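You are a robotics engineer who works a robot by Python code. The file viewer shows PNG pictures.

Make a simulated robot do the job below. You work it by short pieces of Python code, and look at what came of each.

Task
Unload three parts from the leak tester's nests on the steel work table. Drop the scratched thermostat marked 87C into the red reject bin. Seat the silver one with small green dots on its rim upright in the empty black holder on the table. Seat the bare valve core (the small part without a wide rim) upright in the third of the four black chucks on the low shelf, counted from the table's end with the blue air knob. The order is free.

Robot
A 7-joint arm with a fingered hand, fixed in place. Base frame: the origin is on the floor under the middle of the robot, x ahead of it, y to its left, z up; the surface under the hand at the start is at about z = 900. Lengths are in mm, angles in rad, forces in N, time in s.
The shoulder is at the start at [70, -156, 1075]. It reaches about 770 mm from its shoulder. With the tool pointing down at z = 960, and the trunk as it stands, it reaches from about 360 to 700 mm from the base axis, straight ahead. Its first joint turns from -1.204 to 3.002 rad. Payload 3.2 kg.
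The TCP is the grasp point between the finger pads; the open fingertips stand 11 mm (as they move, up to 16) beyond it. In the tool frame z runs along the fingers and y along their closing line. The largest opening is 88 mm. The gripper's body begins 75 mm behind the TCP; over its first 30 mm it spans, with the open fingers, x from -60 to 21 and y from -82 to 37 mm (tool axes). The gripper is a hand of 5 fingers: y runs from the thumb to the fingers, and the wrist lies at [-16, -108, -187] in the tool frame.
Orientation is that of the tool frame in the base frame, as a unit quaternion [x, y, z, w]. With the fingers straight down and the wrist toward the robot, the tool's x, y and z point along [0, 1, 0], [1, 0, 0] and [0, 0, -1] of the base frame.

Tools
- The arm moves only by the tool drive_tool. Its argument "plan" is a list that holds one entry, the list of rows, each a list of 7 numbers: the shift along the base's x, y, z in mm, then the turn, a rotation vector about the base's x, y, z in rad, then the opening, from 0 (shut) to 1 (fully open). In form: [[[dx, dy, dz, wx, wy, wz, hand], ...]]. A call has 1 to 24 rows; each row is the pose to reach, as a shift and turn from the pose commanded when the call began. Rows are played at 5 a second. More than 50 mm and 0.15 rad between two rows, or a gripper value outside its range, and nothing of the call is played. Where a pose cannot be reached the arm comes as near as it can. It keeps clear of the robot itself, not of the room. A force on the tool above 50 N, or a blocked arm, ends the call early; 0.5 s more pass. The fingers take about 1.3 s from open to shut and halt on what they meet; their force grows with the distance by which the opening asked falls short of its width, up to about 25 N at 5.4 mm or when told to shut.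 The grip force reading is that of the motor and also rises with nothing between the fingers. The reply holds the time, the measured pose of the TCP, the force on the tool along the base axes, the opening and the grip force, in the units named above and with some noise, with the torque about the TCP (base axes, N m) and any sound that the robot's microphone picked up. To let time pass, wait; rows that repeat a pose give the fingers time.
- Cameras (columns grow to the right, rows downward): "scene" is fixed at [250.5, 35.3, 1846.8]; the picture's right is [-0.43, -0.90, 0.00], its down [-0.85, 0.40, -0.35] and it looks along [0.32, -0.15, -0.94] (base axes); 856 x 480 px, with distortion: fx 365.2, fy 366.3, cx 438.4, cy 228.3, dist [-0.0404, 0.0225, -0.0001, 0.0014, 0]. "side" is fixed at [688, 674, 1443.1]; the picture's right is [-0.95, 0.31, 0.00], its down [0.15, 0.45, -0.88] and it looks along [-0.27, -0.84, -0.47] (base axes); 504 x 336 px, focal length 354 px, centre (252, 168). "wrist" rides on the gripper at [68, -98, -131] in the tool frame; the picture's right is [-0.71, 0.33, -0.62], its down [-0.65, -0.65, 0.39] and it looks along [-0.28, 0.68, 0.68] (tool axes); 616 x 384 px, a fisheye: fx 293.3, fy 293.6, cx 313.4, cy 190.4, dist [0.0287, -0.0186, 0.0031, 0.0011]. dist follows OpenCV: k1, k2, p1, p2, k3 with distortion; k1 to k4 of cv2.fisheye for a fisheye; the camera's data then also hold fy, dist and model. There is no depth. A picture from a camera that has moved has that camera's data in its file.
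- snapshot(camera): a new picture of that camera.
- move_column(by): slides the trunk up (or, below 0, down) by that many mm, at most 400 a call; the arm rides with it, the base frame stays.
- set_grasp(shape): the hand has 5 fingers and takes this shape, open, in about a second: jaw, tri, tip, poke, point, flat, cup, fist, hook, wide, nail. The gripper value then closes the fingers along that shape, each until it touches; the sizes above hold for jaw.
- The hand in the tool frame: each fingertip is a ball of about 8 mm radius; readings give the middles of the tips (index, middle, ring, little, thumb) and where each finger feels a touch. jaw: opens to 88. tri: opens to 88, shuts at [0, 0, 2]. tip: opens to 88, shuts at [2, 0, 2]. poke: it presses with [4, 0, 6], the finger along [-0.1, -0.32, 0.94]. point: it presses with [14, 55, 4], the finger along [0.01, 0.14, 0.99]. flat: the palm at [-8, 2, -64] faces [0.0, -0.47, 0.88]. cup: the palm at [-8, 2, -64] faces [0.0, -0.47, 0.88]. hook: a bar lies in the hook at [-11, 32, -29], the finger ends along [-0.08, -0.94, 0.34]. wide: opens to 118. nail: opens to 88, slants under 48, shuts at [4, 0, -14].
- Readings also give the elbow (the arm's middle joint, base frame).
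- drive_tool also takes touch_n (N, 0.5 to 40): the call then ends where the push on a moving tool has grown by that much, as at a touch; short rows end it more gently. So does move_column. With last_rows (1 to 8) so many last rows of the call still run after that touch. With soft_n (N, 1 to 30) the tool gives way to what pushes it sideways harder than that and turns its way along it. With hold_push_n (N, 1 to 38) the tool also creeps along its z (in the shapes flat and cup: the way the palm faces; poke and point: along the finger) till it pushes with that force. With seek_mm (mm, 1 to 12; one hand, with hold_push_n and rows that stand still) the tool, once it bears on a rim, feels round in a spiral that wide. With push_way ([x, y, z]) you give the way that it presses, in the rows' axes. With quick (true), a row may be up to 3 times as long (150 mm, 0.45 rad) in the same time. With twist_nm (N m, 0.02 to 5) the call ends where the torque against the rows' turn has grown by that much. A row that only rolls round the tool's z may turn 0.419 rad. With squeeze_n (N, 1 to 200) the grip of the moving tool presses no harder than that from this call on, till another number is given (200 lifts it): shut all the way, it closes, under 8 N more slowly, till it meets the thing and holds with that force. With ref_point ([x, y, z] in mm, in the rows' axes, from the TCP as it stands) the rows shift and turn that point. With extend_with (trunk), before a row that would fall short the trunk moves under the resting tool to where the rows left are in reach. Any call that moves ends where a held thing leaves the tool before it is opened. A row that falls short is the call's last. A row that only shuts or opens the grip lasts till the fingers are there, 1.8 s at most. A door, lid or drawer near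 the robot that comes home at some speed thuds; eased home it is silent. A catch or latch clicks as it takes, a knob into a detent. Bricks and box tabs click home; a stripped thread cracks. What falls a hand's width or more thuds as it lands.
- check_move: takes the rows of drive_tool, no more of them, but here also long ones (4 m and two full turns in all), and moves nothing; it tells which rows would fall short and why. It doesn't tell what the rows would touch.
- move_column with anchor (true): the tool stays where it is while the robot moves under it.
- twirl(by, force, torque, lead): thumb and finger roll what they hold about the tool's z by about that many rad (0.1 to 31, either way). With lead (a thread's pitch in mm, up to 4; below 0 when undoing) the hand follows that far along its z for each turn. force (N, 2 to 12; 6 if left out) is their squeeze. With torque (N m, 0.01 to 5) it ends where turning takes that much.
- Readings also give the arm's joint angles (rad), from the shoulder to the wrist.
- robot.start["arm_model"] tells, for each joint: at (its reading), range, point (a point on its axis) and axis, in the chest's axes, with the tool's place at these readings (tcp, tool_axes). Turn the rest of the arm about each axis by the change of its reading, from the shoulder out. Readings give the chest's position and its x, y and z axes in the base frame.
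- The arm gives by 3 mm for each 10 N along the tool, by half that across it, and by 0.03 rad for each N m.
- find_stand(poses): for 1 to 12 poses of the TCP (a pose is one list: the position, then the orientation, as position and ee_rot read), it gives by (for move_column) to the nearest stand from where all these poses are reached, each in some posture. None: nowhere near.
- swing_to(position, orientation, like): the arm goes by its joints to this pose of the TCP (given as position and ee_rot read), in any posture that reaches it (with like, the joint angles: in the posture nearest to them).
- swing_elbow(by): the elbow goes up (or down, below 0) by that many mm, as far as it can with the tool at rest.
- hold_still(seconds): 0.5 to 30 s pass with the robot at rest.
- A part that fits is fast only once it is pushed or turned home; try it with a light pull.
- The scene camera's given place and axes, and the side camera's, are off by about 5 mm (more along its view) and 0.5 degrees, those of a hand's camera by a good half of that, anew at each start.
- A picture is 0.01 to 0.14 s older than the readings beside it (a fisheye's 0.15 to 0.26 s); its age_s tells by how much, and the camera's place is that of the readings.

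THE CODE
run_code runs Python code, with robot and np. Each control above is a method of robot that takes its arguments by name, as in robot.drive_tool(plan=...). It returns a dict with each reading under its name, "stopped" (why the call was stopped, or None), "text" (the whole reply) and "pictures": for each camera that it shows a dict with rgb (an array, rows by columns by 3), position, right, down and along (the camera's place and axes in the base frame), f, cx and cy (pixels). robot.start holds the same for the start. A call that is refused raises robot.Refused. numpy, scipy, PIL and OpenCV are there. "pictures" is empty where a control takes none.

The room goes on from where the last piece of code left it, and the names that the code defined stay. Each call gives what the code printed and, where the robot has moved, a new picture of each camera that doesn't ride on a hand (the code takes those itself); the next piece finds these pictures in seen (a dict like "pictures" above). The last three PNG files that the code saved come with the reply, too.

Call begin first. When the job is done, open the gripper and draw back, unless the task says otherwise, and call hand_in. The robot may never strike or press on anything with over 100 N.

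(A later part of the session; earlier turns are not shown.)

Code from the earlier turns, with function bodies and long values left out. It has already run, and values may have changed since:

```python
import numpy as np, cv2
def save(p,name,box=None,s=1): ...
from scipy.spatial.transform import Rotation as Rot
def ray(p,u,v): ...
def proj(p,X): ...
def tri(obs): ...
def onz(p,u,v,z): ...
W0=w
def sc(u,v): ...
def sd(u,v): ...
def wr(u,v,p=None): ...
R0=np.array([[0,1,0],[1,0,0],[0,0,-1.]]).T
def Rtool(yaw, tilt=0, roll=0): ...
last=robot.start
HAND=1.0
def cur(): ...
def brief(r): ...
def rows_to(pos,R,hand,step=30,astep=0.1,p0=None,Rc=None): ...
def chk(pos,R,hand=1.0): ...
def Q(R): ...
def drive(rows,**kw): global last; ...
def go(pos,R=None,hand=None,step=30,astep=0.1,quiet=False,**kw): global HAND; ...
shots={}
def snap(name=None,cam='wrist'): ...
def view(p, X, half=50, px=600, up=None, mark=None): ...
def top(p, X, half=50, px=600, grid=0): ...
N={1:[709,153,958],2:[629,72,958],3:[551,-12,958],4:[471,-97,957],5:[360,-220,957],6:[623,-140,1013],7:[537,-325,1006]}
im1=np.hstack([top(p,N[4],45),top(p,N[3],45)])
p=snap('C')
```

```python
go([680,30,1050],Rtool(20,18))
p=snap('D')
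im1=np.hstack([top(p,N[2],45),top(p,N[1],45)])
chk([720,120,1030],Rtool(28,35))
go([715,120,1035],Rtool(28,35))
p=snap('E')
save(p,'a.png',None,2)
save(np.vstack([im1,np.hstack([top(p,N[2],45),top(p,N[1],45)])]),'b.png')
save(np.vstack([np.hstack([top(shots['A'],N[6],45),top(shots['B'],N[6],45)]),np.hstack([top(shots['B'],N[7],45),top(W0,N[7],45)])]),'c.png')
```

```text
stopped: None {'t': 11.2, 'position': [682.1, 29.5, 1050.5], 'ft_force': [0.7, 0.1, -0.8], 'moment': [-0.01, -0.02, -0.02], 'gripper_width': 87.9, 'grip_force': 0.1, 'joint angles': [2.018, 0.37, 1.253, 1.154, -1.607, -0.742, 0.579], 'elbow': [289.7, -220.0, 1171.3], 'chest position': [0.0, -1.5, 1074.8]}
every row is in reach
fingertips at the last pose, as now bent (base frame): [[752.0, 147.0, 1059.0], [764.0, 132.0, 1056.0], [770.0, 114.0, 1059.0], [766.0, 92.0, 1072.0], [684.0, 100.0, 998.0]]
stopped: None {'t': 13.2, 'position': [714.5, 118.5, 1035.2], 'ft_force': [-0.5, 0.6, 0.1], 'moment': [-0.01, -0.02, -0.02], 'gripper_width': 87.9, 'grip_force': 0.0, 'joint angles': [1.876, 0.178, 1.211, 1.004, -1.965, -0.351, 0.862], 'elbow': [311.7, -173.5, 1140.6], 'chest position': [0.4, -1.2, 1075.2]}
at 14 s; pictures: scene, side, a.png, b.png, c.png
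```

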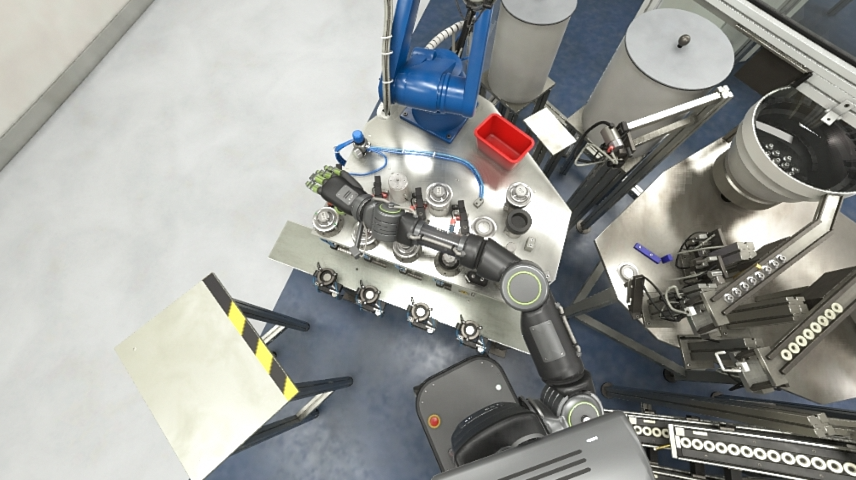

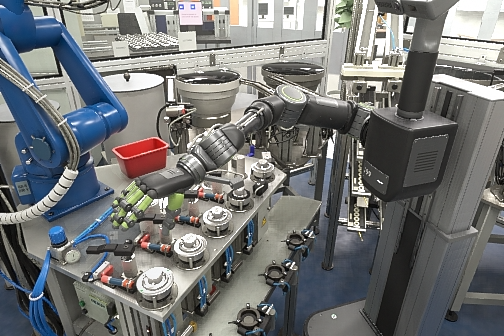

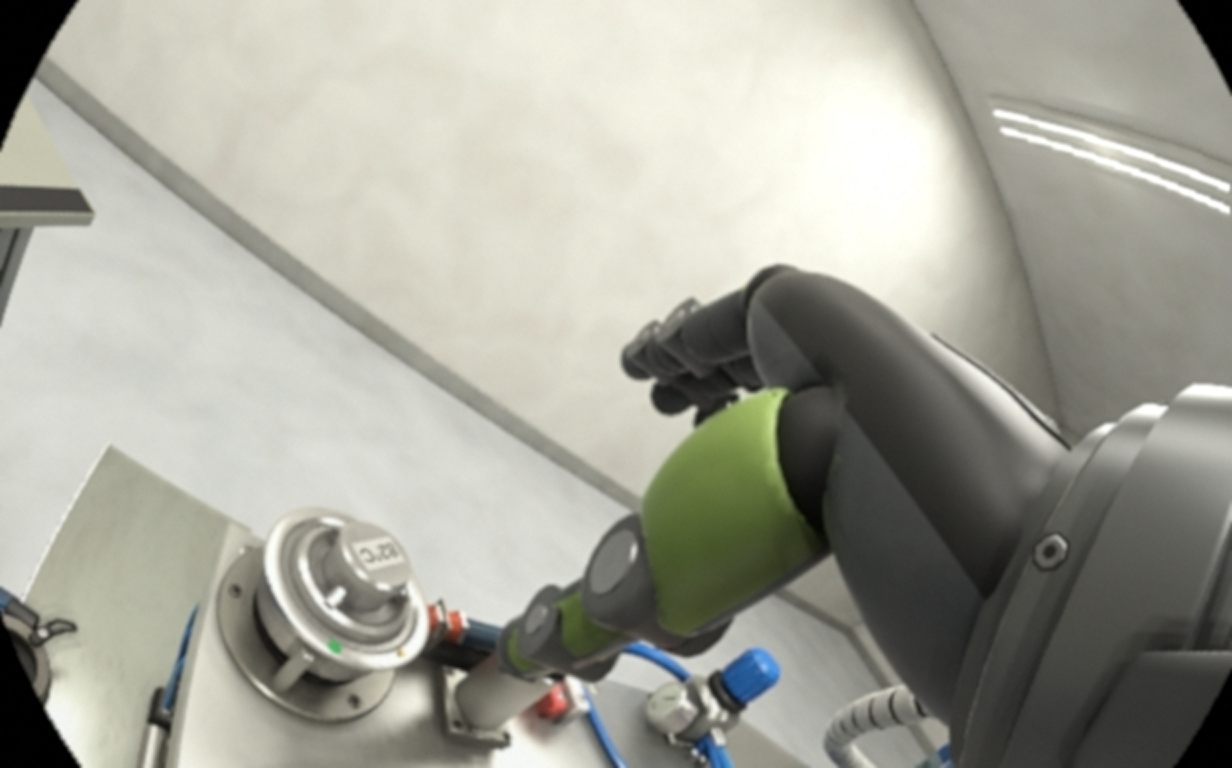

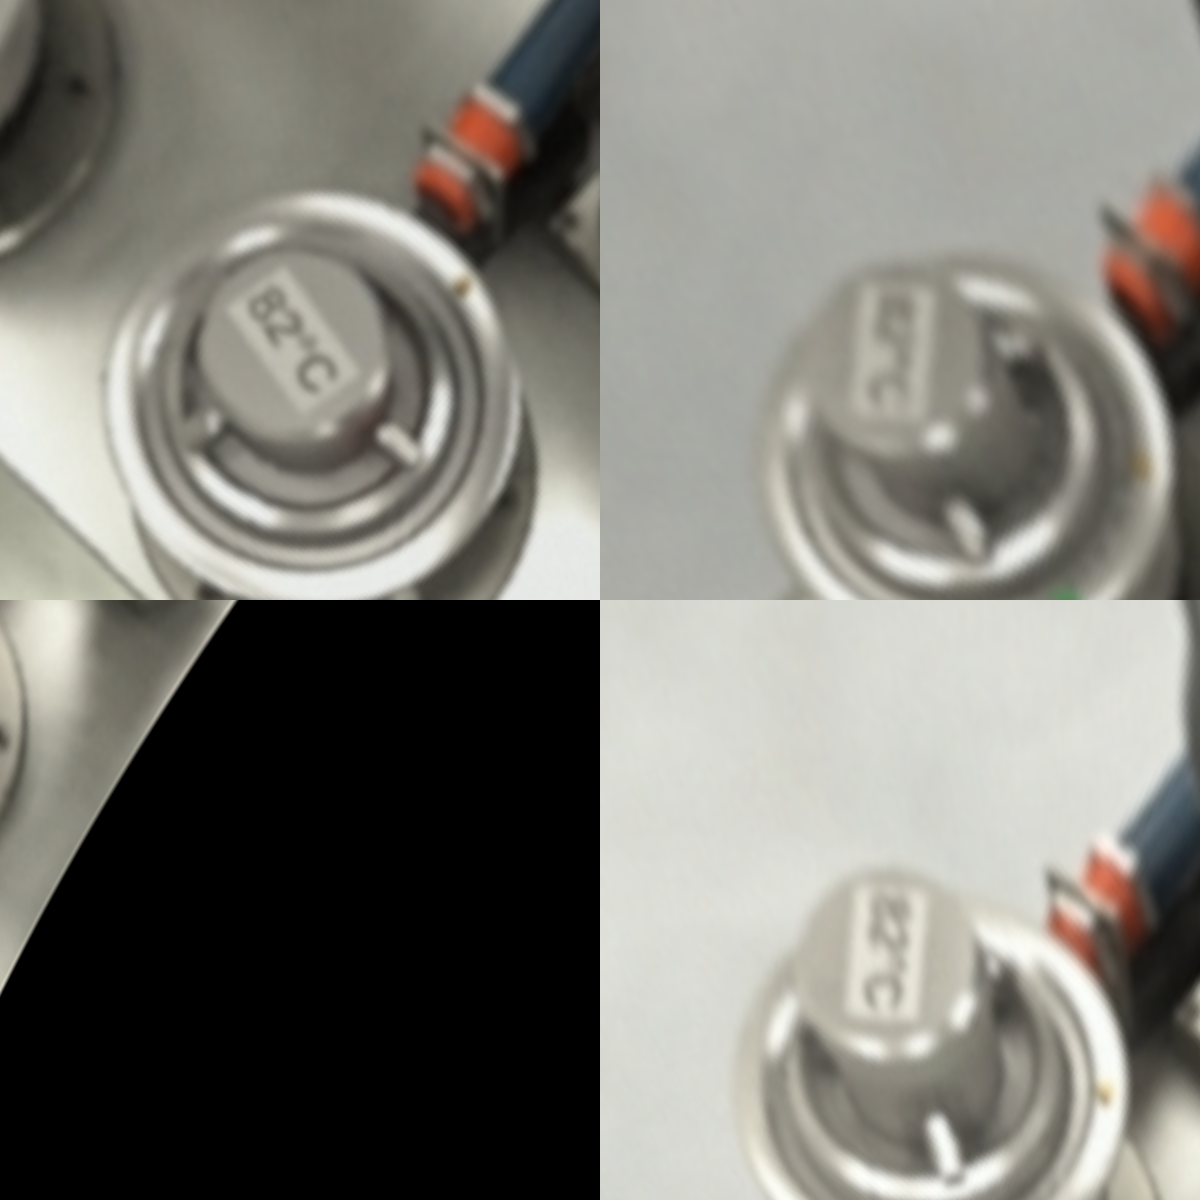

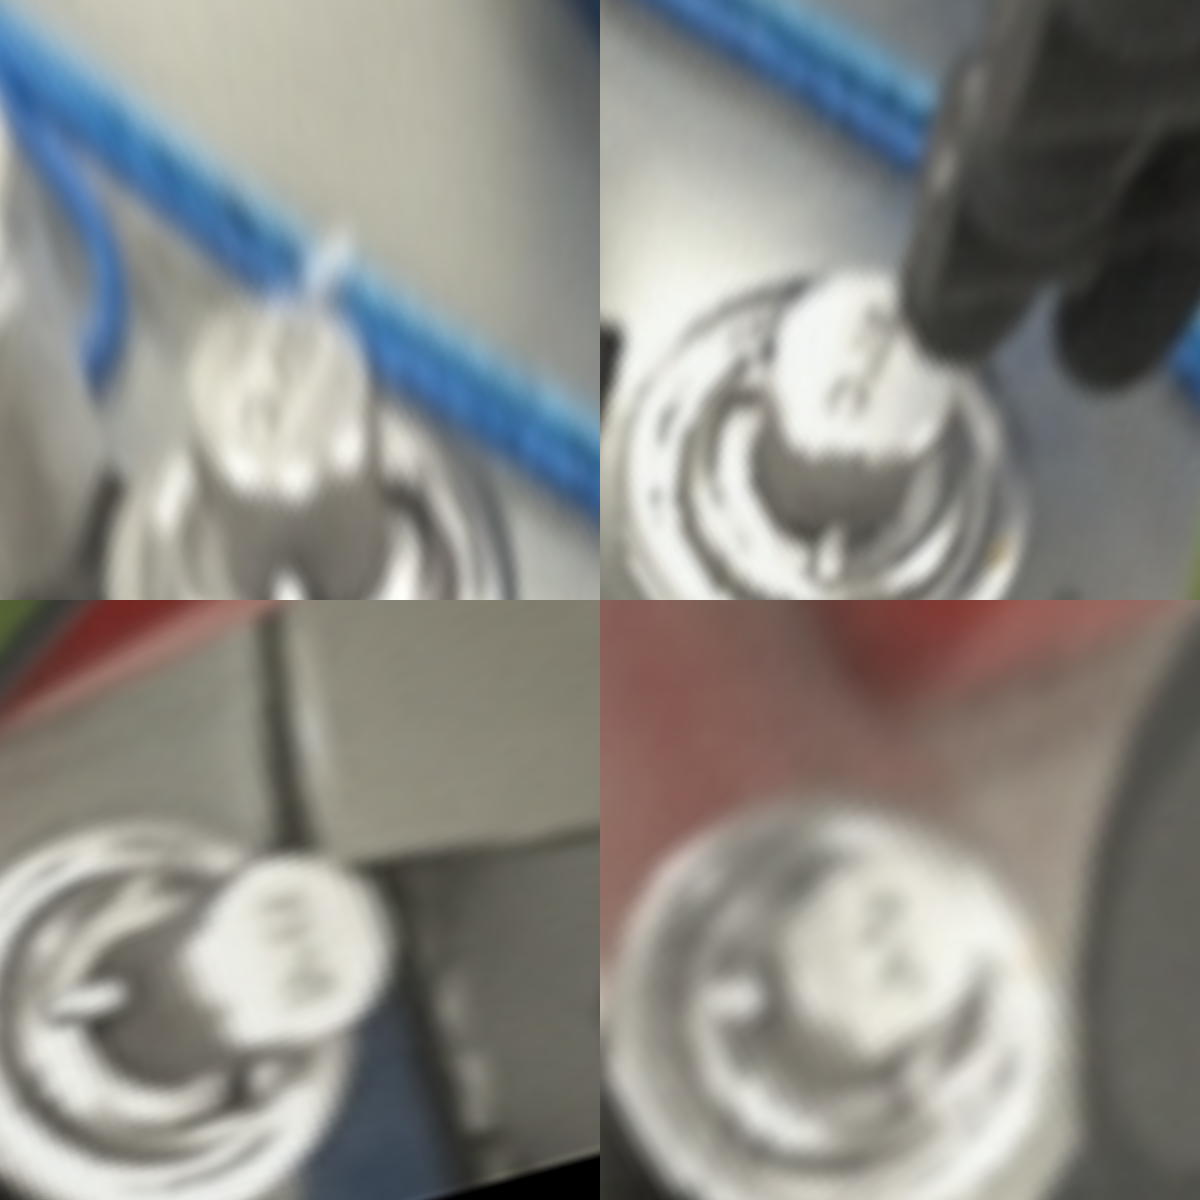

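```python
poses={}
def snap(name=None,cam='wrist'):
    global last
    r=robot.hold_still(seconds=0.6); last=r
    p=robot.snapshot(camera=cam)['pictures'][cam]
    if name: shots[name]=p; poses[name]=cur()
    return p
go([640,130,1060],Rtool(50,20))
p=snap('F');save(p,'a.png',None,2)
chk([520,90,1050],Rtool(75,5))
go([520,90,1050],Rtool(70,5))
p=snap('G');save(p,'b.png',None,2)
go([450,0,1020],Rtool(40,0))
p=snap('H');save(p,'c.png',None,2)
```

```text
stopped: None {'t': 15.3, 'position': [641.1, 132.3, 1059.1], 'ft_force': [-0.2, 0.0, -0.1], 'moment': [-0.01, 0.0, -0.03], 'gripper_width': 87.9, 'grip_force': 0.1, 'joint angles': [1.854, 0.241, 1.515, 0.977, -1.189, -0.742, -0.185], 'elbow': [308.2, -189.1, 1143.6], 'chest position': [1.8, 0.2, 1074.2]}
every row is in reach
fingertips at the last pose, as now bent (base frame): [[524.0, 139.0, 1055.0], [543.0, 137.0, 1051.0], [560.0, 131.0, 1055.0], [576.0, 121.0, 1074.0], [506.0, 39.0, 1043.0]]
stopped: None {'t': 17.2, 'position': [520.3, 88.0, 1050.6], 'ft_force': [0.0, -1.0, 0.0], 'moment': [-0.01, 0.03, 0.03], 'gripper_width': 87.9, 'grip_force': 0.0, 'joint angles': [1.911, 0.483, 1.578, 1.361, -1.072, -1.098, -0.346], 'elbow': [291.8, -245.1, 1153.1], 'chest position': [0.9, -1.5, 1075.3]}
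stopped: None {'t': 19.6, 'position': [448.5, 0.1, 1020.4], 'ft_force': [0.4, 0.4, 0.4], 'moment': [0.03, 0.02, 0.02], 'gripper_width': 87.9, 'grip_force': 0.0, 'joint angles': [2.171, 0.916, 1.367, 2.032, -1.4, -1.072, 0.457], 'elbow': [215.5, -335.7, 1164.2], 'chest position': [1.1, -0.8, 1074.1]}
at 20 s; pictures: scene, side, a.png, b.png, c.png
```

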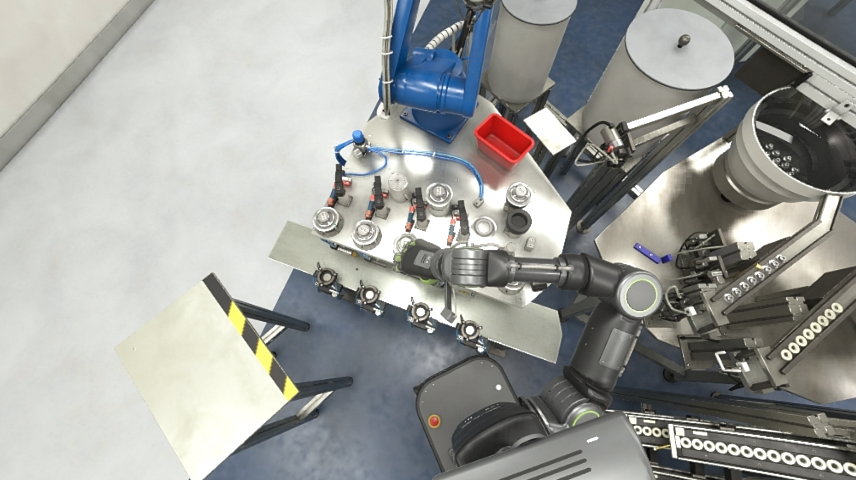

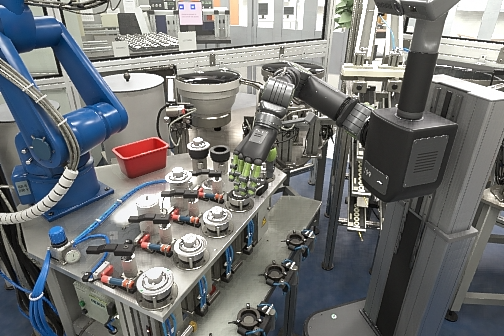

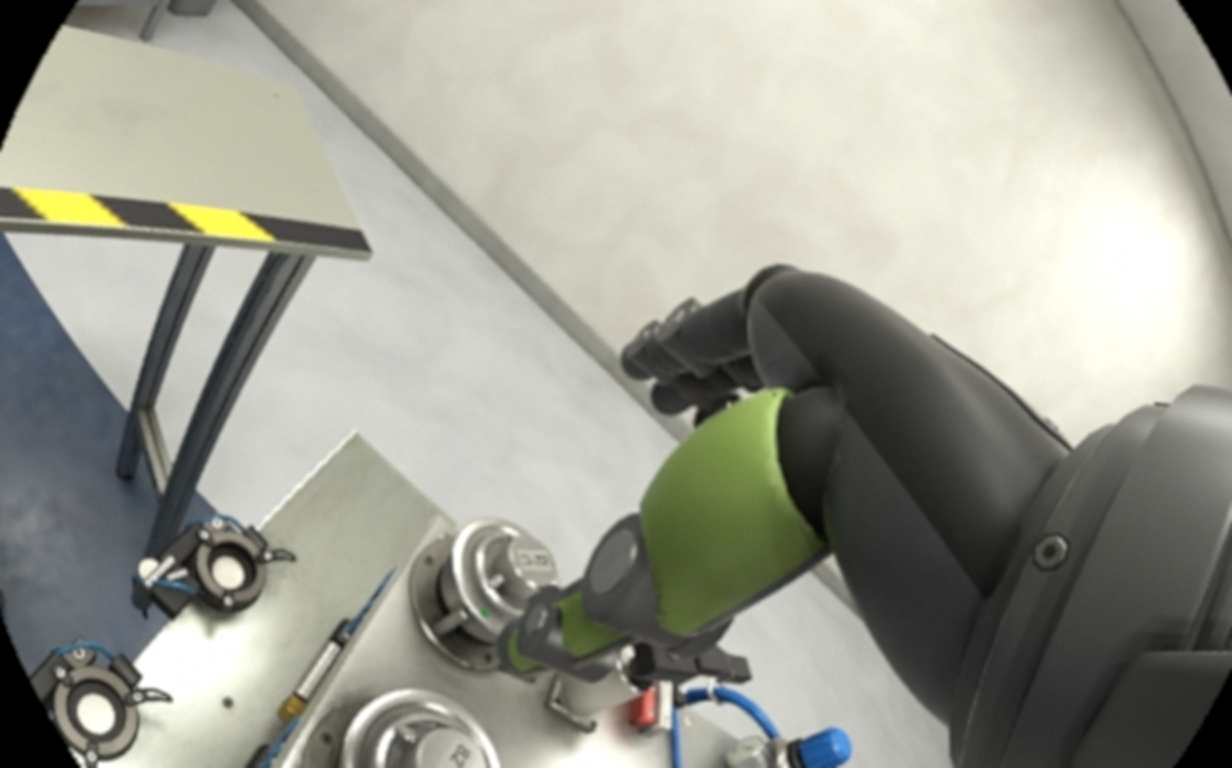

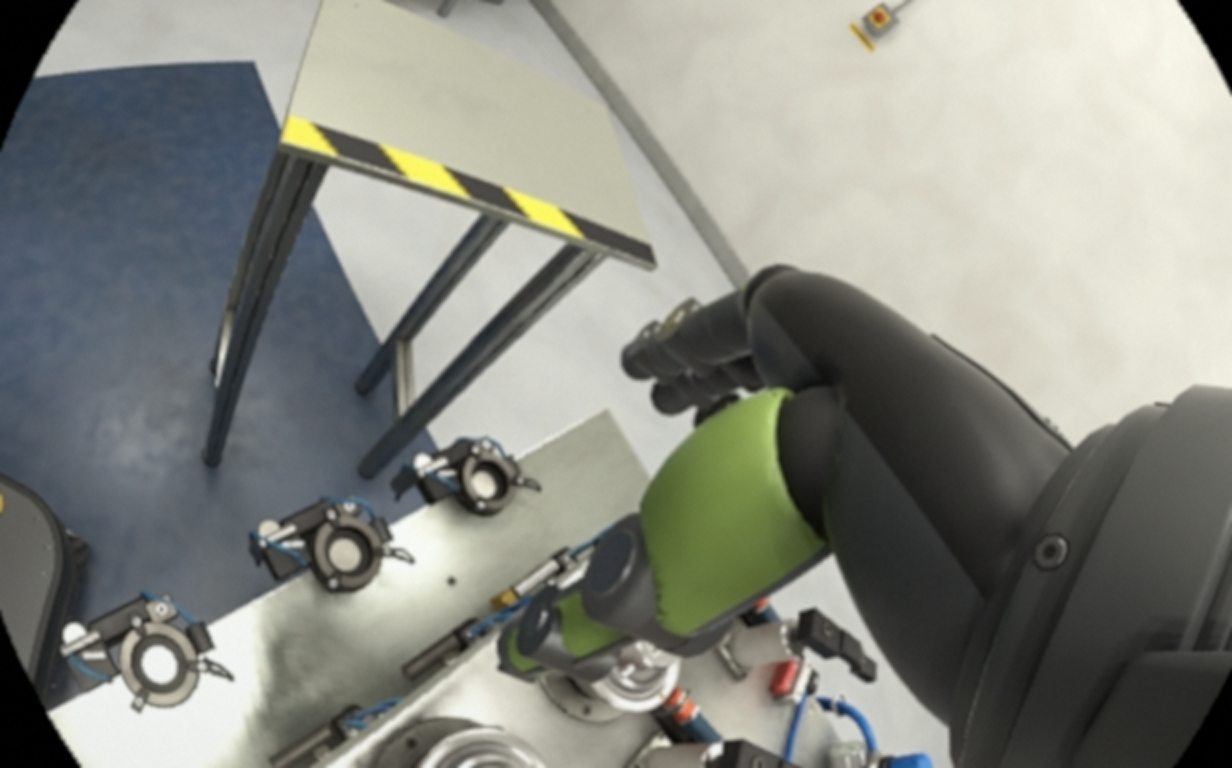

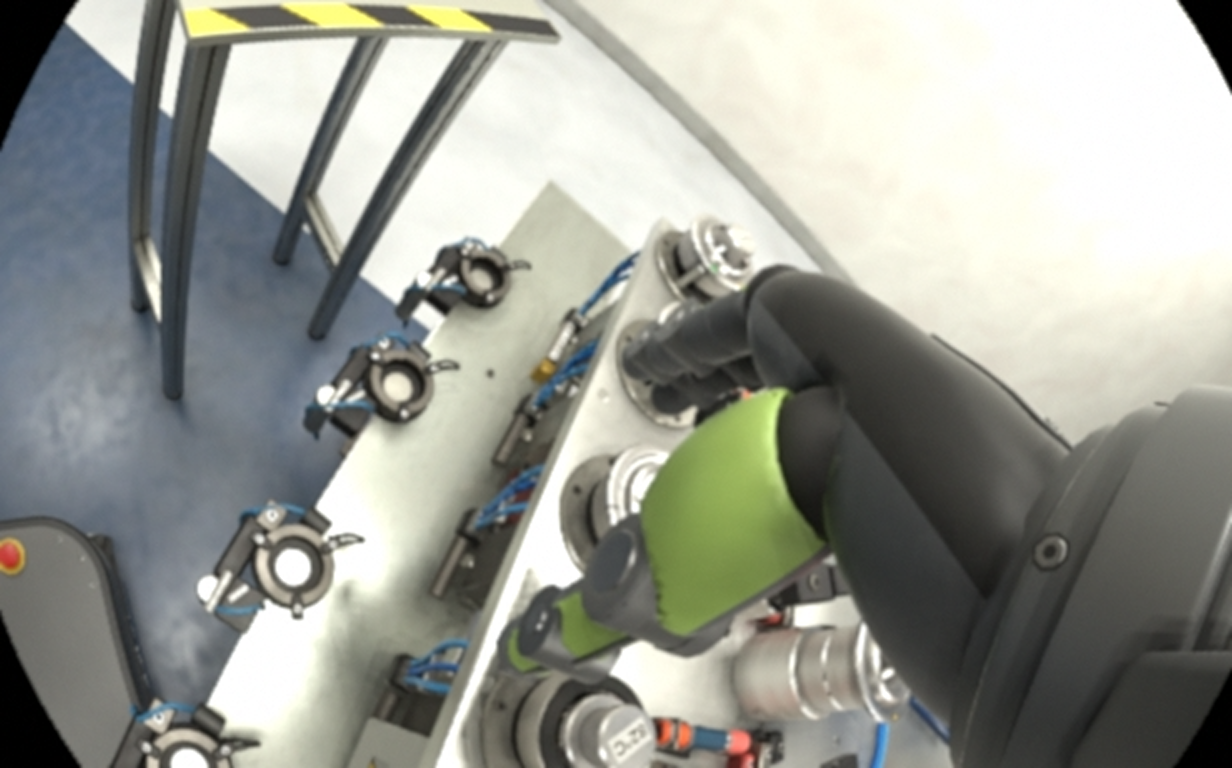

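```python
go([470,-60,1090],Rtool(10,0),quiet=True)
go([480,-200,1070],Rtool(-35,0))
p=snap('I');save(p,'a.png',None,2)
go([540,-330,1090],Rtool(-15,0))
p=snap('J');save(p,'b.png',None,2)
go([590,-320,1075],Rtool(5,0))
p=snap('K');save(p,'c.png',None,2)
```

```text
stopped: None {'t': 23.7, 'position': [479.4, -197.6, 1068.0], 'ft_force': [0.9, 0.4, -0.7], 'moment': [-0.01, 0.01, -0.01], 'gripper_width': 87.9, 'grip_force': 0.1, 'joint angles': [2.442, 1.035, 1.185, 1.932, -1.681, -1.679, 1.374], 'elbow': [173.6, -355.3, 1182.3], 'chest position': [0.7, -2.1, 1073.7]}
stopped: None {'t': 26.3, 'position': [541.7, -331.2, 1091.2], 'ft_force': [-0.1, -0.9, -0.5], 'moment': [-0.01, -0.01, -0.02], 'gripper_width': 87.9, 'grip_force': 0.1, 'joint angles': [2.419, 1.166, 1.141, 1.487, -1.62, -1.393, 0.532], 'elbow': [153.9, -374.9, 1158.2], 'chest position': [0.8, -2.1, 1073.7]}
stopped: None {'t': 28.3, 'position': [590.8, -320.9, 1074.7], 'ft_force': [0.6, -0.5, 0.8], 'moment': [0.02, 0.0, -0.01], 'gripper_width': 87.9, 'grip_force': 0.0, 'joint angles': [2.217, 1.007, 1.23, 1.152, -1.375, -1.26, 0.038], 'elbow': [198.7, -348.6, 1158.0], 'chest position': [0.9, -2.0, 1073.3]}
at 29 s; pictures: scene, side, a.png, b.png, c.png
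```

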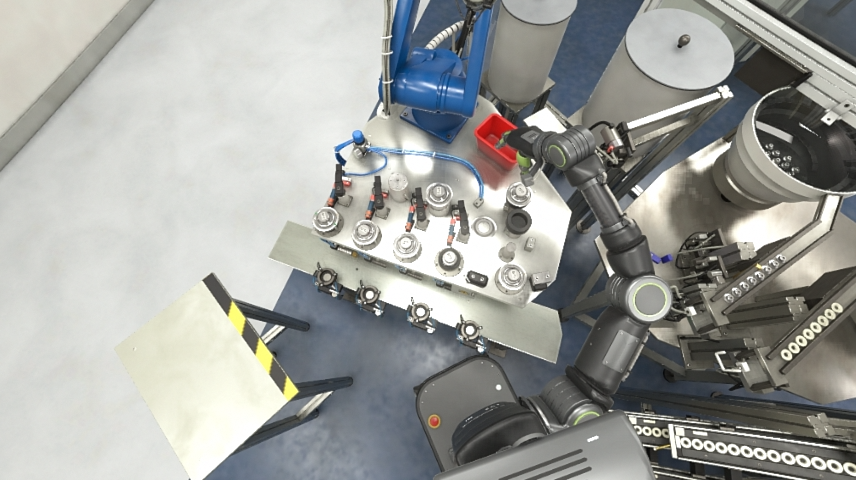

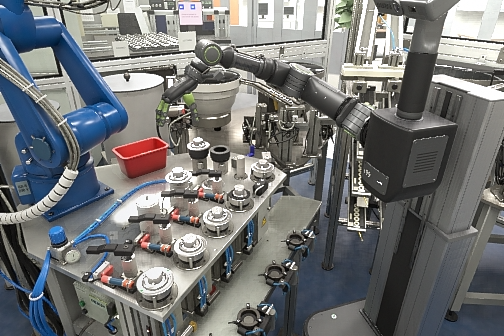

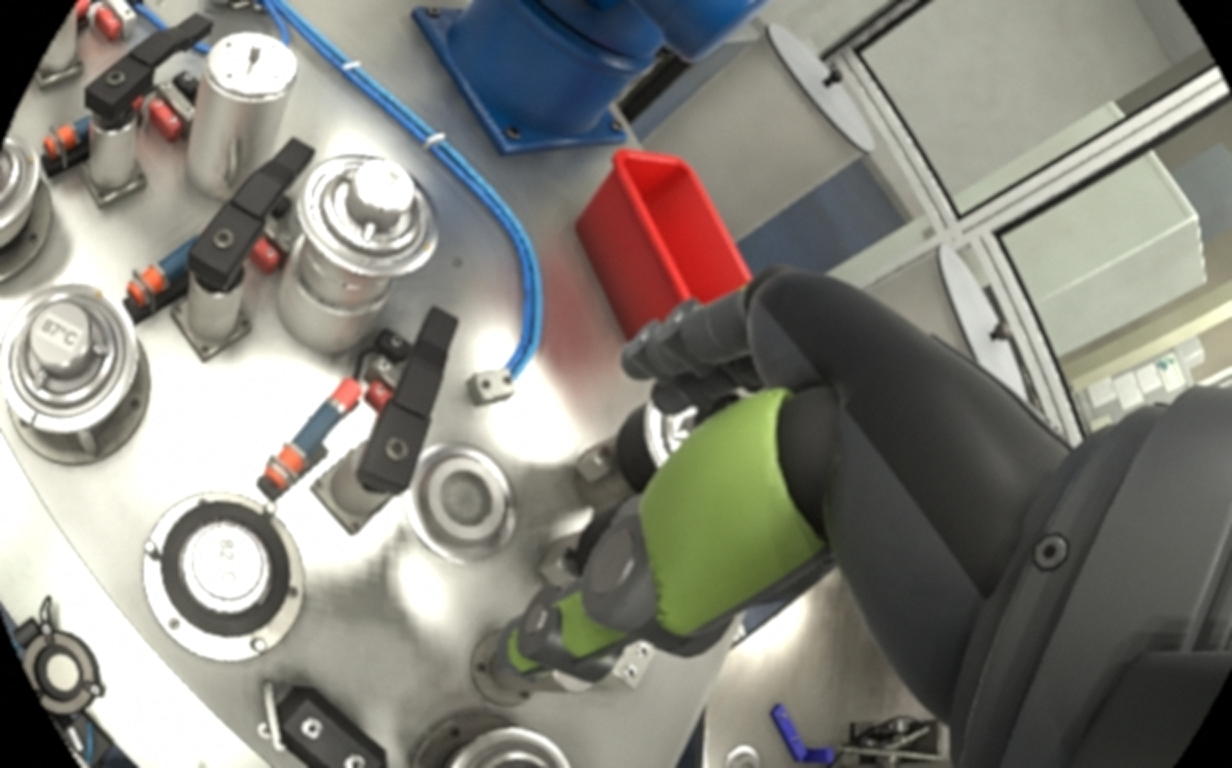

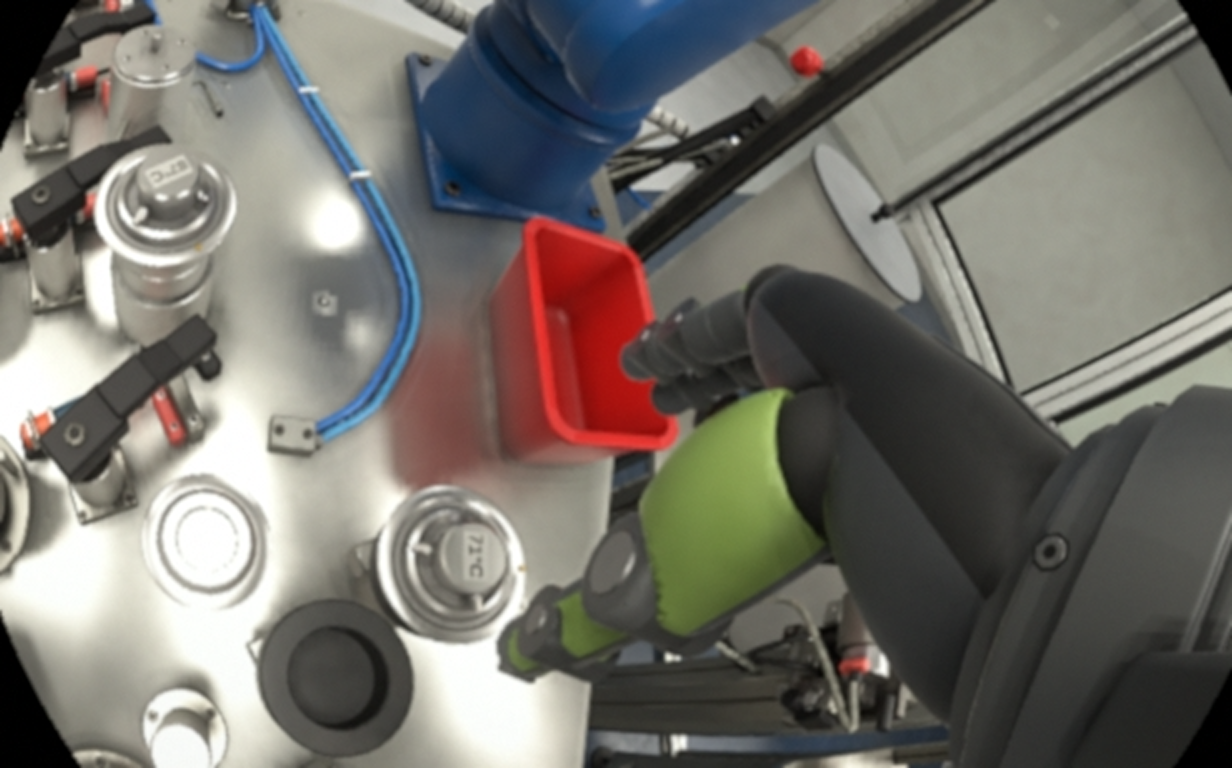

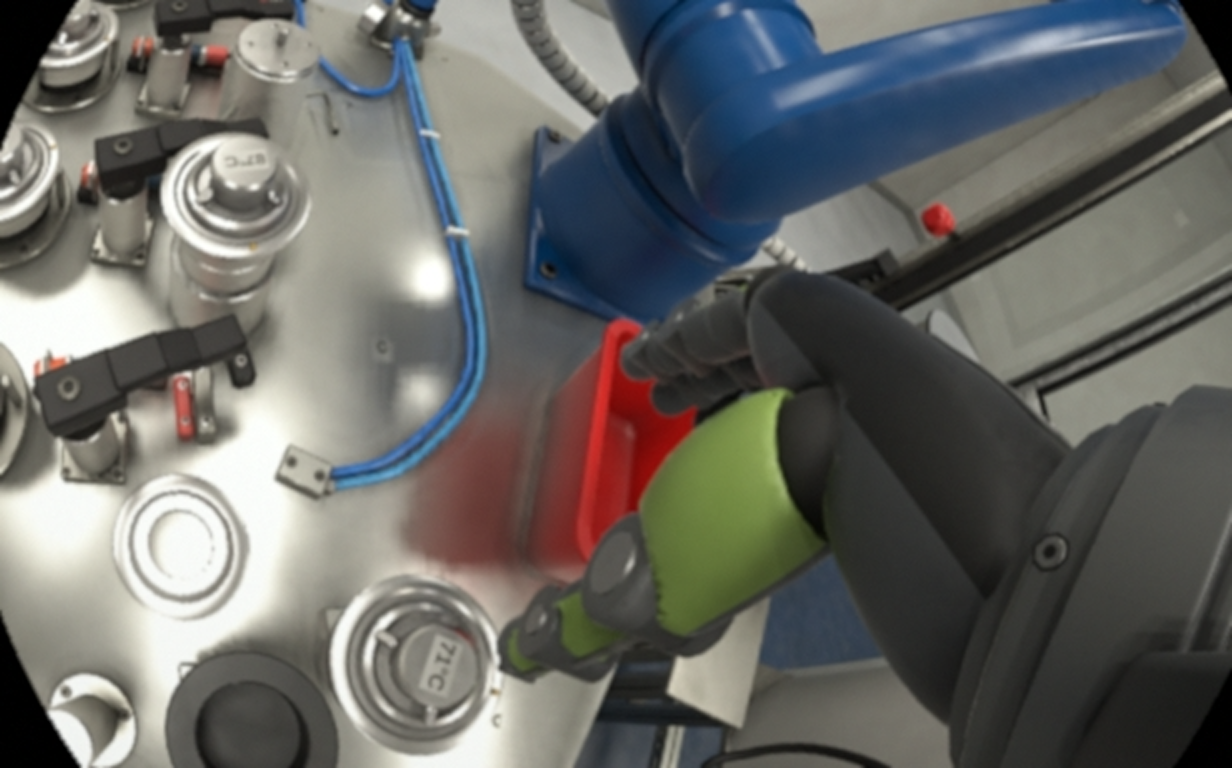

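```python
def vrow(names,X,half=42,px=450): return np.hstack([view(shots[n],X,half,px) for n in names])
X6=[616,-137,1000];X3=[544,-9,945]
save(np.vstack([vrow('IJK',X6),vrow('BCI',X3)]),'a.png')
```

```text
at 29 s; pictures: a.png
```

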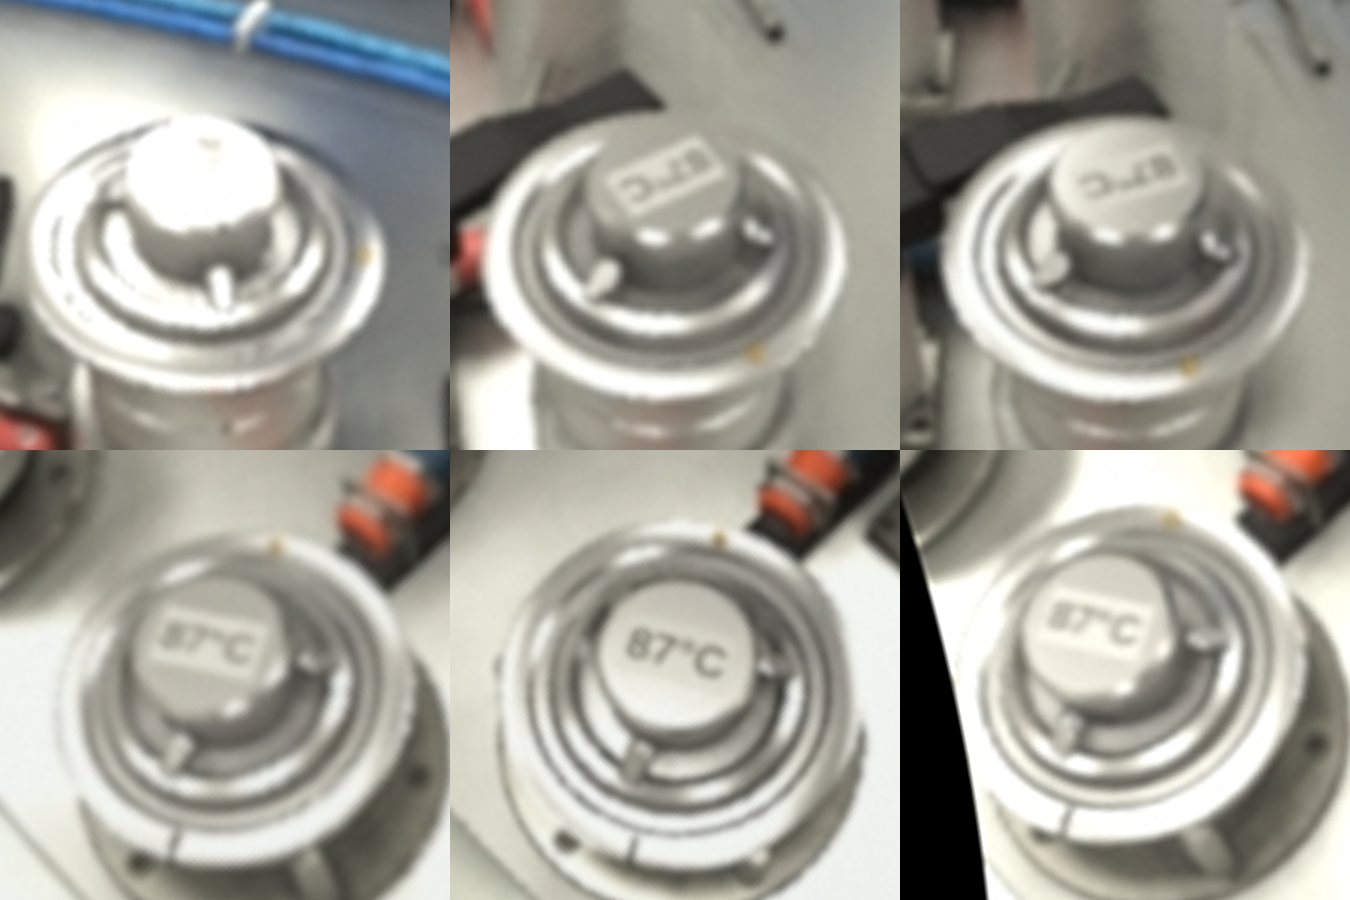

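```python
from scipy.optimize import least_squares
shots['W']=W0
F={'L4':dict(A=(446,246),B=(515,576),I=(397,448),J=(74,433),K=(68,386)),
'L3':dict(A=(417,73),B=(457,330),C=(526,566),I=(224,238),J=(41,194),K=(122,146)),
'L2':dict(B=(423,149),C=(492,320),I=(115,77)),
'dSH':dict(A=(162,133),B=(160,281),C=(171,393),F=(228,703),G=(452,581),H=(490,373),W=(190,273)),
'green':dict(B=(275,64),C=(317,180),E=(335,646),F=(484,612),H=(716,269)),
'dn4':dict(A=(179,291),B=(234,602),I=(174,625),H=(502,706)),
'dn3':dict(C=(215,558),H=(581,490),G=(412,743)),
'dn2':dict(C=(231,325),F=(326,738)),
'dn1':dict(E=(236,591),F=(430,561),C=(268,170)),
'db1':dict(J=(279,431),K=(291,462)),
'db2':dict(J=(301,436),K=(317,474)),
'bb1':dict(A=(201,409),I=(311,728),B=(302,754),W=(259,523)),
'bb2':dict(A=(205,469),I=(354,762),W=(264,555)),
'corner':dict(B=(149,61),C=(186,131),E=(109,446),F=(356,431),G=(606,409),H=(551,181),W=(174,111)),
'ball':dict(A=(950,165),J=(807,61),K=(938,219),W=(838,256)),
}
tiles=[];obs={}
for k,d in F.items():
    row=[]
    for n,(u,v) in d.items():
        u=(u+.5)/2-.5;v=(v+.5)/2-.5
        im=shots[n]['rgb']
        if k[0]=='d' or k=='green':
            g=im.astype(np.float32).mean(2) if k!='green' else (im[...,0].astype(np.float32)+im[...,2]-2*im[...,1].astype(np.float32))
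            for _ in range(3):
                pa=cv2.getRectSubPix(g,(7,7),(u,v));wt=np.clip((np.median(pa)*.6+pa.min()*.4)-pa,0,None)
                yy,xx=np.mgrid[-3:4,-3:4];wt=wt*(xx**2+yy**2<=9)
                u+=float((wt*xx).sum()/wt.sum());v+=float((wt*yy).sum()/wt.sum())
        obs[(k,n)]=(u,v)
        M=np.array([[6,0,45-6*u],[0,6,45-6*v]],float)
        t=cv2.warpAffine(im,M,(90,90),flags=cv2.INTER_CUBIC);cv2.drawMarker(t,(45,45),(255,0,0),cv2.MARKER_CROSS,7,1)
        row.append(t)
    while len(row)<7: row.append(np.zeros((90,90,3),np.uint8))
    tiles.append(np.hstack(row))
save(np.vstack(tiles),'a.png')
def corr(p,x,e=None):
    C=np.array([p['right'],p['down'],p['along']],float).T
    U,_,Vt=np.linalg.svd(C);C=U@Vt
    q=dict(p);pos=np.array(p['position'],float)+C@x[:3];C2=C@Rot.from_rotvec(x[3:6]).as_matrix()
    if e is not None: pos=pos+e[:3];C2=Rot.from_rotvec(e[3:]).as_matrix()@C2
    q['position']=pos;q['right'],q['down'],q['along']=C2.T
    return q
def BA(obs):
    keys=sorted({k for k,n in obs});names=sorted({n for k,n in obs})
    X0=np.array([tri([(shots[n],*obs[(k,n)]) for (kk,n) in obs if kk==k])[0] for k in keys])
    def res(z):
        x=z[:6];X=z[6:6+3*len(keys)].reshape(-1,3);E=z[6+3*len(keys):].reshape(-1,6)
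        cams={n:corr(shots[n],x,E[i]) for i,n in enumerate(names)}
        r=[(proj(cams[n],X[keys.index(k)])[0]-uv)/0.4 for (k,n),uv in obs.items()]
        return np.concatenate(r+[x[:3]/3,x[3:]/0.006,(E[:,:3]/0.4).ravel(),(E[:,3:]/0.001).ravel()])
    z0=np.concatenate([np.zeros(6),X0.ravel(),np.zeros(6*len(names))])
    print('rms0',np.sqrt((res(z0)[:2*len(obs)]**2).mean())*.4)
    s=least_squares(res,z0,loss='soft_l1',x_scale='jac')
    print('rms',np.sqrt((s.fun[:2*len(obs)]**2).mean())*.4)
    cov=np.linalg.inv(s.jac.T@s.jac)
    print(s.x[:6].round(4),np.sqrt(np.diag(cov))[:6].round(4))
    X=s.x[6:6+3*len(keys)].reshape(-1,3)
    for k,a,b in zip(keys,X,X0): print(k,a.round(1),b)
    E=s.x[6+3*len(keys):].reshape(-1,6)
    print(E.round(4))
    return s.x[:6],dict(zip(keys,X)),dict(zip(names,E))
XC,PT,EE=BA(obs)
```

```text
rms0 1.3907018859499796
rms 0.21973040212179573
[ 3.4034e+00 -1.4411e+00  2.1812e+00 -3.0000e-04  9.0000e-03 -7.0000e-04] [1.2517 1.194  0.989  0.0022 0.0017 0.0016]
L2 [672.8   6.1 983. ] [661.1   8.3 988.4]
L3 [596.5 -77.6 980.7] [591.6 -73.2 979.6]
L4 [ 515.9 -162.3  980.7] [ 512.1 -157.8  978. ]
ball [1141.2 -502.3 1103. ] [1138.4 -497.1 1095.8]
bb1 [ 403.3 -131.1  936.9] [ 399.3 -126.4  931. ]
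bb2 [ 386.6 -148.2  935.3] [ 382.9 -143.3  925.1]
corner [770.2 392.1 727.2] [761.3 393.6 725.6]
dSH [611.2 146.8 732.5] [600.1 146.1 739.4]
db1 [ 585.7 -237.8  911.2] [ 586.1 -232.1  894.6]
db2 [ 591.1 -253.1  911.5] [ 591.8 -248.1  894.6]
dn1 [687.6 179.2 905. ] [672.3 174.5 914.9]
dn2 [605.4  96.  907.3] [594.3  94.4 917.6]
dn3 [525.6  11.3 908.2] [519.7  11.3 905.8]
dn4 [445.3 -73.7 907.8] [440.4 -70.2 906.2]
green [684.4 136.4 938.6] [676.9 137.6 937.5]
[[ 8.436e-01  1.150e-02  6.650e-02 -1.000e-04 -9.000e-04  5.000e-04]
 [-2.760e-02  8.450e-02  3.084e-01  6.000e-04 -3.000e-04 -2.000e-04]
 [ 4.286e-01  8.700e-03 -1.406e-01 -2.000e-04 -2.000e-04 -0.000e+00]
 [ 9.780e-02 -1.530e-02 -2.010e-02 -3.000e-04 -2.000e-04 -3.000e-04]
 [-3.130e-01 -7.100e-02 -3.737e-01 -6.000e-04  8.000e-04 -2.000e-04]
 [-2.768e-01  1.961e-01 -7.090e-02  4.000e-04  4.000e-04 -0.000e+00]
 [ 2.792e-01 -4.030e-02  3.542e-01  3.000e-04 -8.000e-04  4.000e-04]
 [-5.506e-01  2.412e-01 -9.870e-02  6.000e-04  5.000e-04 -5.000e-04]
 [ 7.352e-01 -3.070e-02  1.750e-02  0.000e+00 -5.000e-04 -3.000e-04]
 [-7.433e-01 -1.312e-01  2.730e-02 -0.000e+00  4.000e-04 -2.000e-04]
 [-1.639e-01 -2.385e-01 -2.830e-02 -6.000e-04  8.000e-04  6.000e-04]]
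at 29 s; pictures: a.png
```

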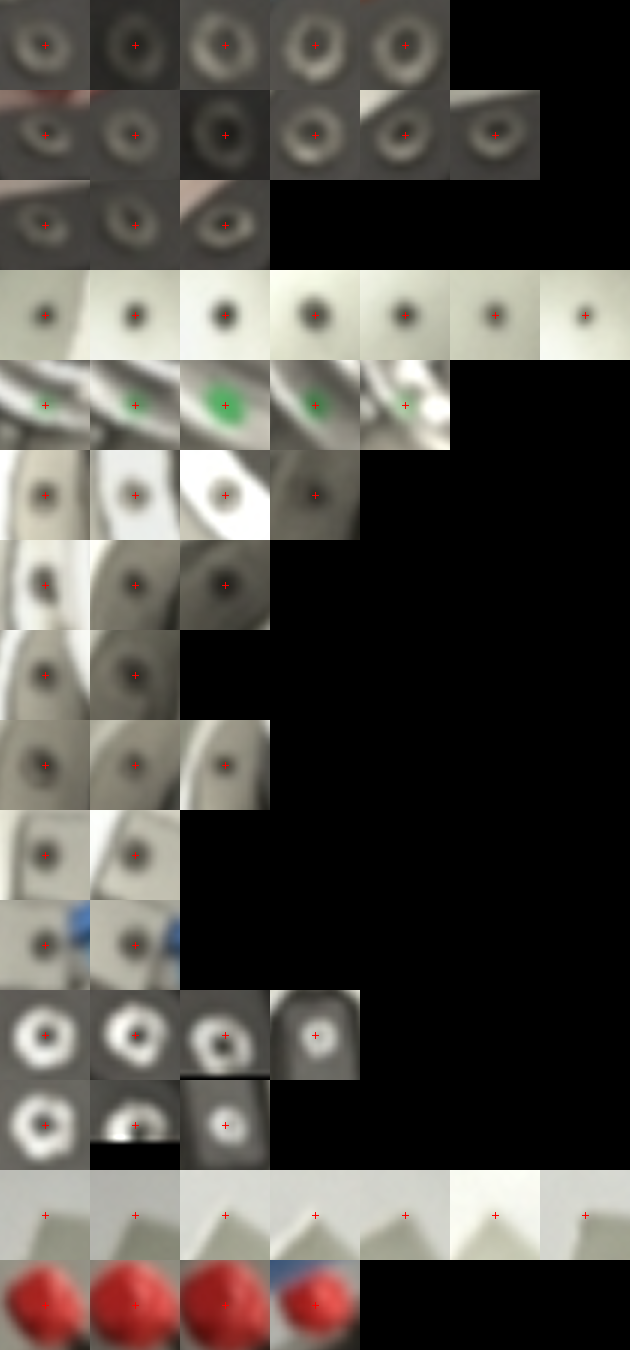

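```python
obs[('bb1','I')]=(obs[('bb1','I')][0]+0.3,obs[('bb1','I')][1]+1.7)
obs[('bb2','I')]=(obs[('bb2','I')][0]+0.7,obs[('bb2','I')][1]+1.2)
obs[('bb1','B')]=(obs[('bb1','B')][0]+0.3,obs[('bb1','B')][1])
XC,PT,EE=BA(obs)
def cam(n): 
    return corr(shots[n],XC,EE.get(n))
def circ(c,r,n=72,R=np.eye(3)):
    a=np.linspace(0,2*np.pi,n,endpoint=False)
    return np.array(c,float)+np.stack([r*np.cos(a),r*np.sin(a),0*a],1)@R.T
def vov(p,X,pts=None,half=45,px=450,up=None):
    im=view(p,X,half,px,up).copy()
    o=np.array(p['position'],float);X=np.array(X,float);a=X-o;D=np.linalg.norm(a);a/=D
    if up is None: up=np.array([1.,0,0.3]) if abs(a[2])>0.85 else np.array([0,0,1.])
    r=np.cross(a,up);r/=np.linalg.norm(r);d=np.cross(a,r)
    cols=[(255,0,0),(0,200,0),(0,80,255),(255,0,255),(255,160,0),(0,200,200)]
    for i,P in enumerate(pts or []):
        v=np.atleast_2d(P)-o;s=D/(v@a)
        for x,y in zip((v@r)*s,(v@d)*s):
            cv2.circle(im,(int(round(px/2+x/half*px/2-.5)),int(round(px/2+y/half*px/2-.5))),1,cols[i%6],-1)
    return im
def grid(ims,nc):
    ims=list(ims)
    while len(ims)%nc: ims.append(np.zeros_like(ims[0]))
    return np.vstack([np.hstack(ims[i:i+nc]) for i in range(0,len(ims),nc)])
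C={1:[706.5,152.5,960],2:[627.5,70,960],3:[548,-14,960],4:[468,-99,960]}
save(grid([top(cam(n),C[k],25,350,5) for k,ns in ((1,'DEFC'),(2,'BCDF'),(3,'ABCI'),(4,'ABIH')) for n in ns],4),'a.png')
```

```text
rms0 1.372410159908308
rms 0.2659011862541083
[ 3.4212e+00 -1.6011e+00  2.1520e+00 -4.0000e-04  8.9000e-03 -9.0000e-04] [1.256  1.1923 0.9864 0.0022 0.0018 0.0016]
L2 [673.    6.3 982.9] [661.1   8.3 988.4]
L3 [596.6 -77.5 980.7] [591.6 -73.2 979.6]
L4 [ 516.  -162.2  980.8] [ 512.1 -157.8  978. ]
ball [1140.8 -501.9 1103.1] [1138.4 -497.1 1095.8]
bb1 [ 402.8 -131.1  938.4] [ 398.9 -126.5  932.4]
bb2 [ 386.1 -148.3  937.3] [ 382.4 -143.4  927.4]
corner [770.1 392.1 727.2] [761.3 393.6 725.6]
dSH [611.1 146.8 732.7] [600.1 146.1 739.4]
db1 [ 585.8 -237.7  911.2] [ 586.1 -232.1  894.6]
db2 [ 591.2 -253.   911.6] [ 591.8 -248.1  894.6]
dn1 [687.5 179.3 905. ] [672.3 174.5 914.9]
dn2 [605.3  96.1 907.4] [594.3  94.4 917.6]
dn3 [525.6  11.3 908.3] [519.7  11.3 905.8]
dn4 [445.3 -73.7 907.8] [440.4 -70.2 906.2]
green [684.4 136.5 938.7] [676.9 137.6 937.5]
[[ 7.677e-01  6.420e-02  9.690e-02  0.000e+00 -9.000e-04  4.000e-04]
 [-3.720e-02  7.710e-02  3.474e-01  6.000e-04 -3.000e-04 -2.000e-04]
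 [ 4.227e-01  5.400e-03 -1.282e-01 -3.000e-04 -2.000e-04 -0.000e+00]
 [ 9.110e-02 -1.050e-02 -2.410e-02 -3.000e-04 -2.000e-04 -3.000e-04]
 [-3.121e-01 -6.790e-02 -3.664e-01 -6.000e-04  9.000e-04 -2.000e-04]
 [-2.603e-01  2.038e-01 -6.880e-02  4.000e-04  3.000e-04  0.000e+00]
 [ 3.000e-01 -5.120e-02  3.583e-01  3.000e-04 -9.000e-04  4.000e-04]
 [-4.545e-01  2.102e-01 -1.799e-01  5.000e-04  5.000e-04 -3.000e-04]
 [ 7.604e-01 -2.800e-02  2.160e-02  0.000e+00 -5.000e-04 -3.000e-04]
 [-6.928e-01 -1.339e-01  2.870e-02 -0.000e+00  4.000e-04 -2.000e-04]
 [-2.018e-01 -2.793e-01 -2.540e-02 -6.000e-04  8.000e-04  5.000e-04]]
at 29 s; pictures: a.png
```

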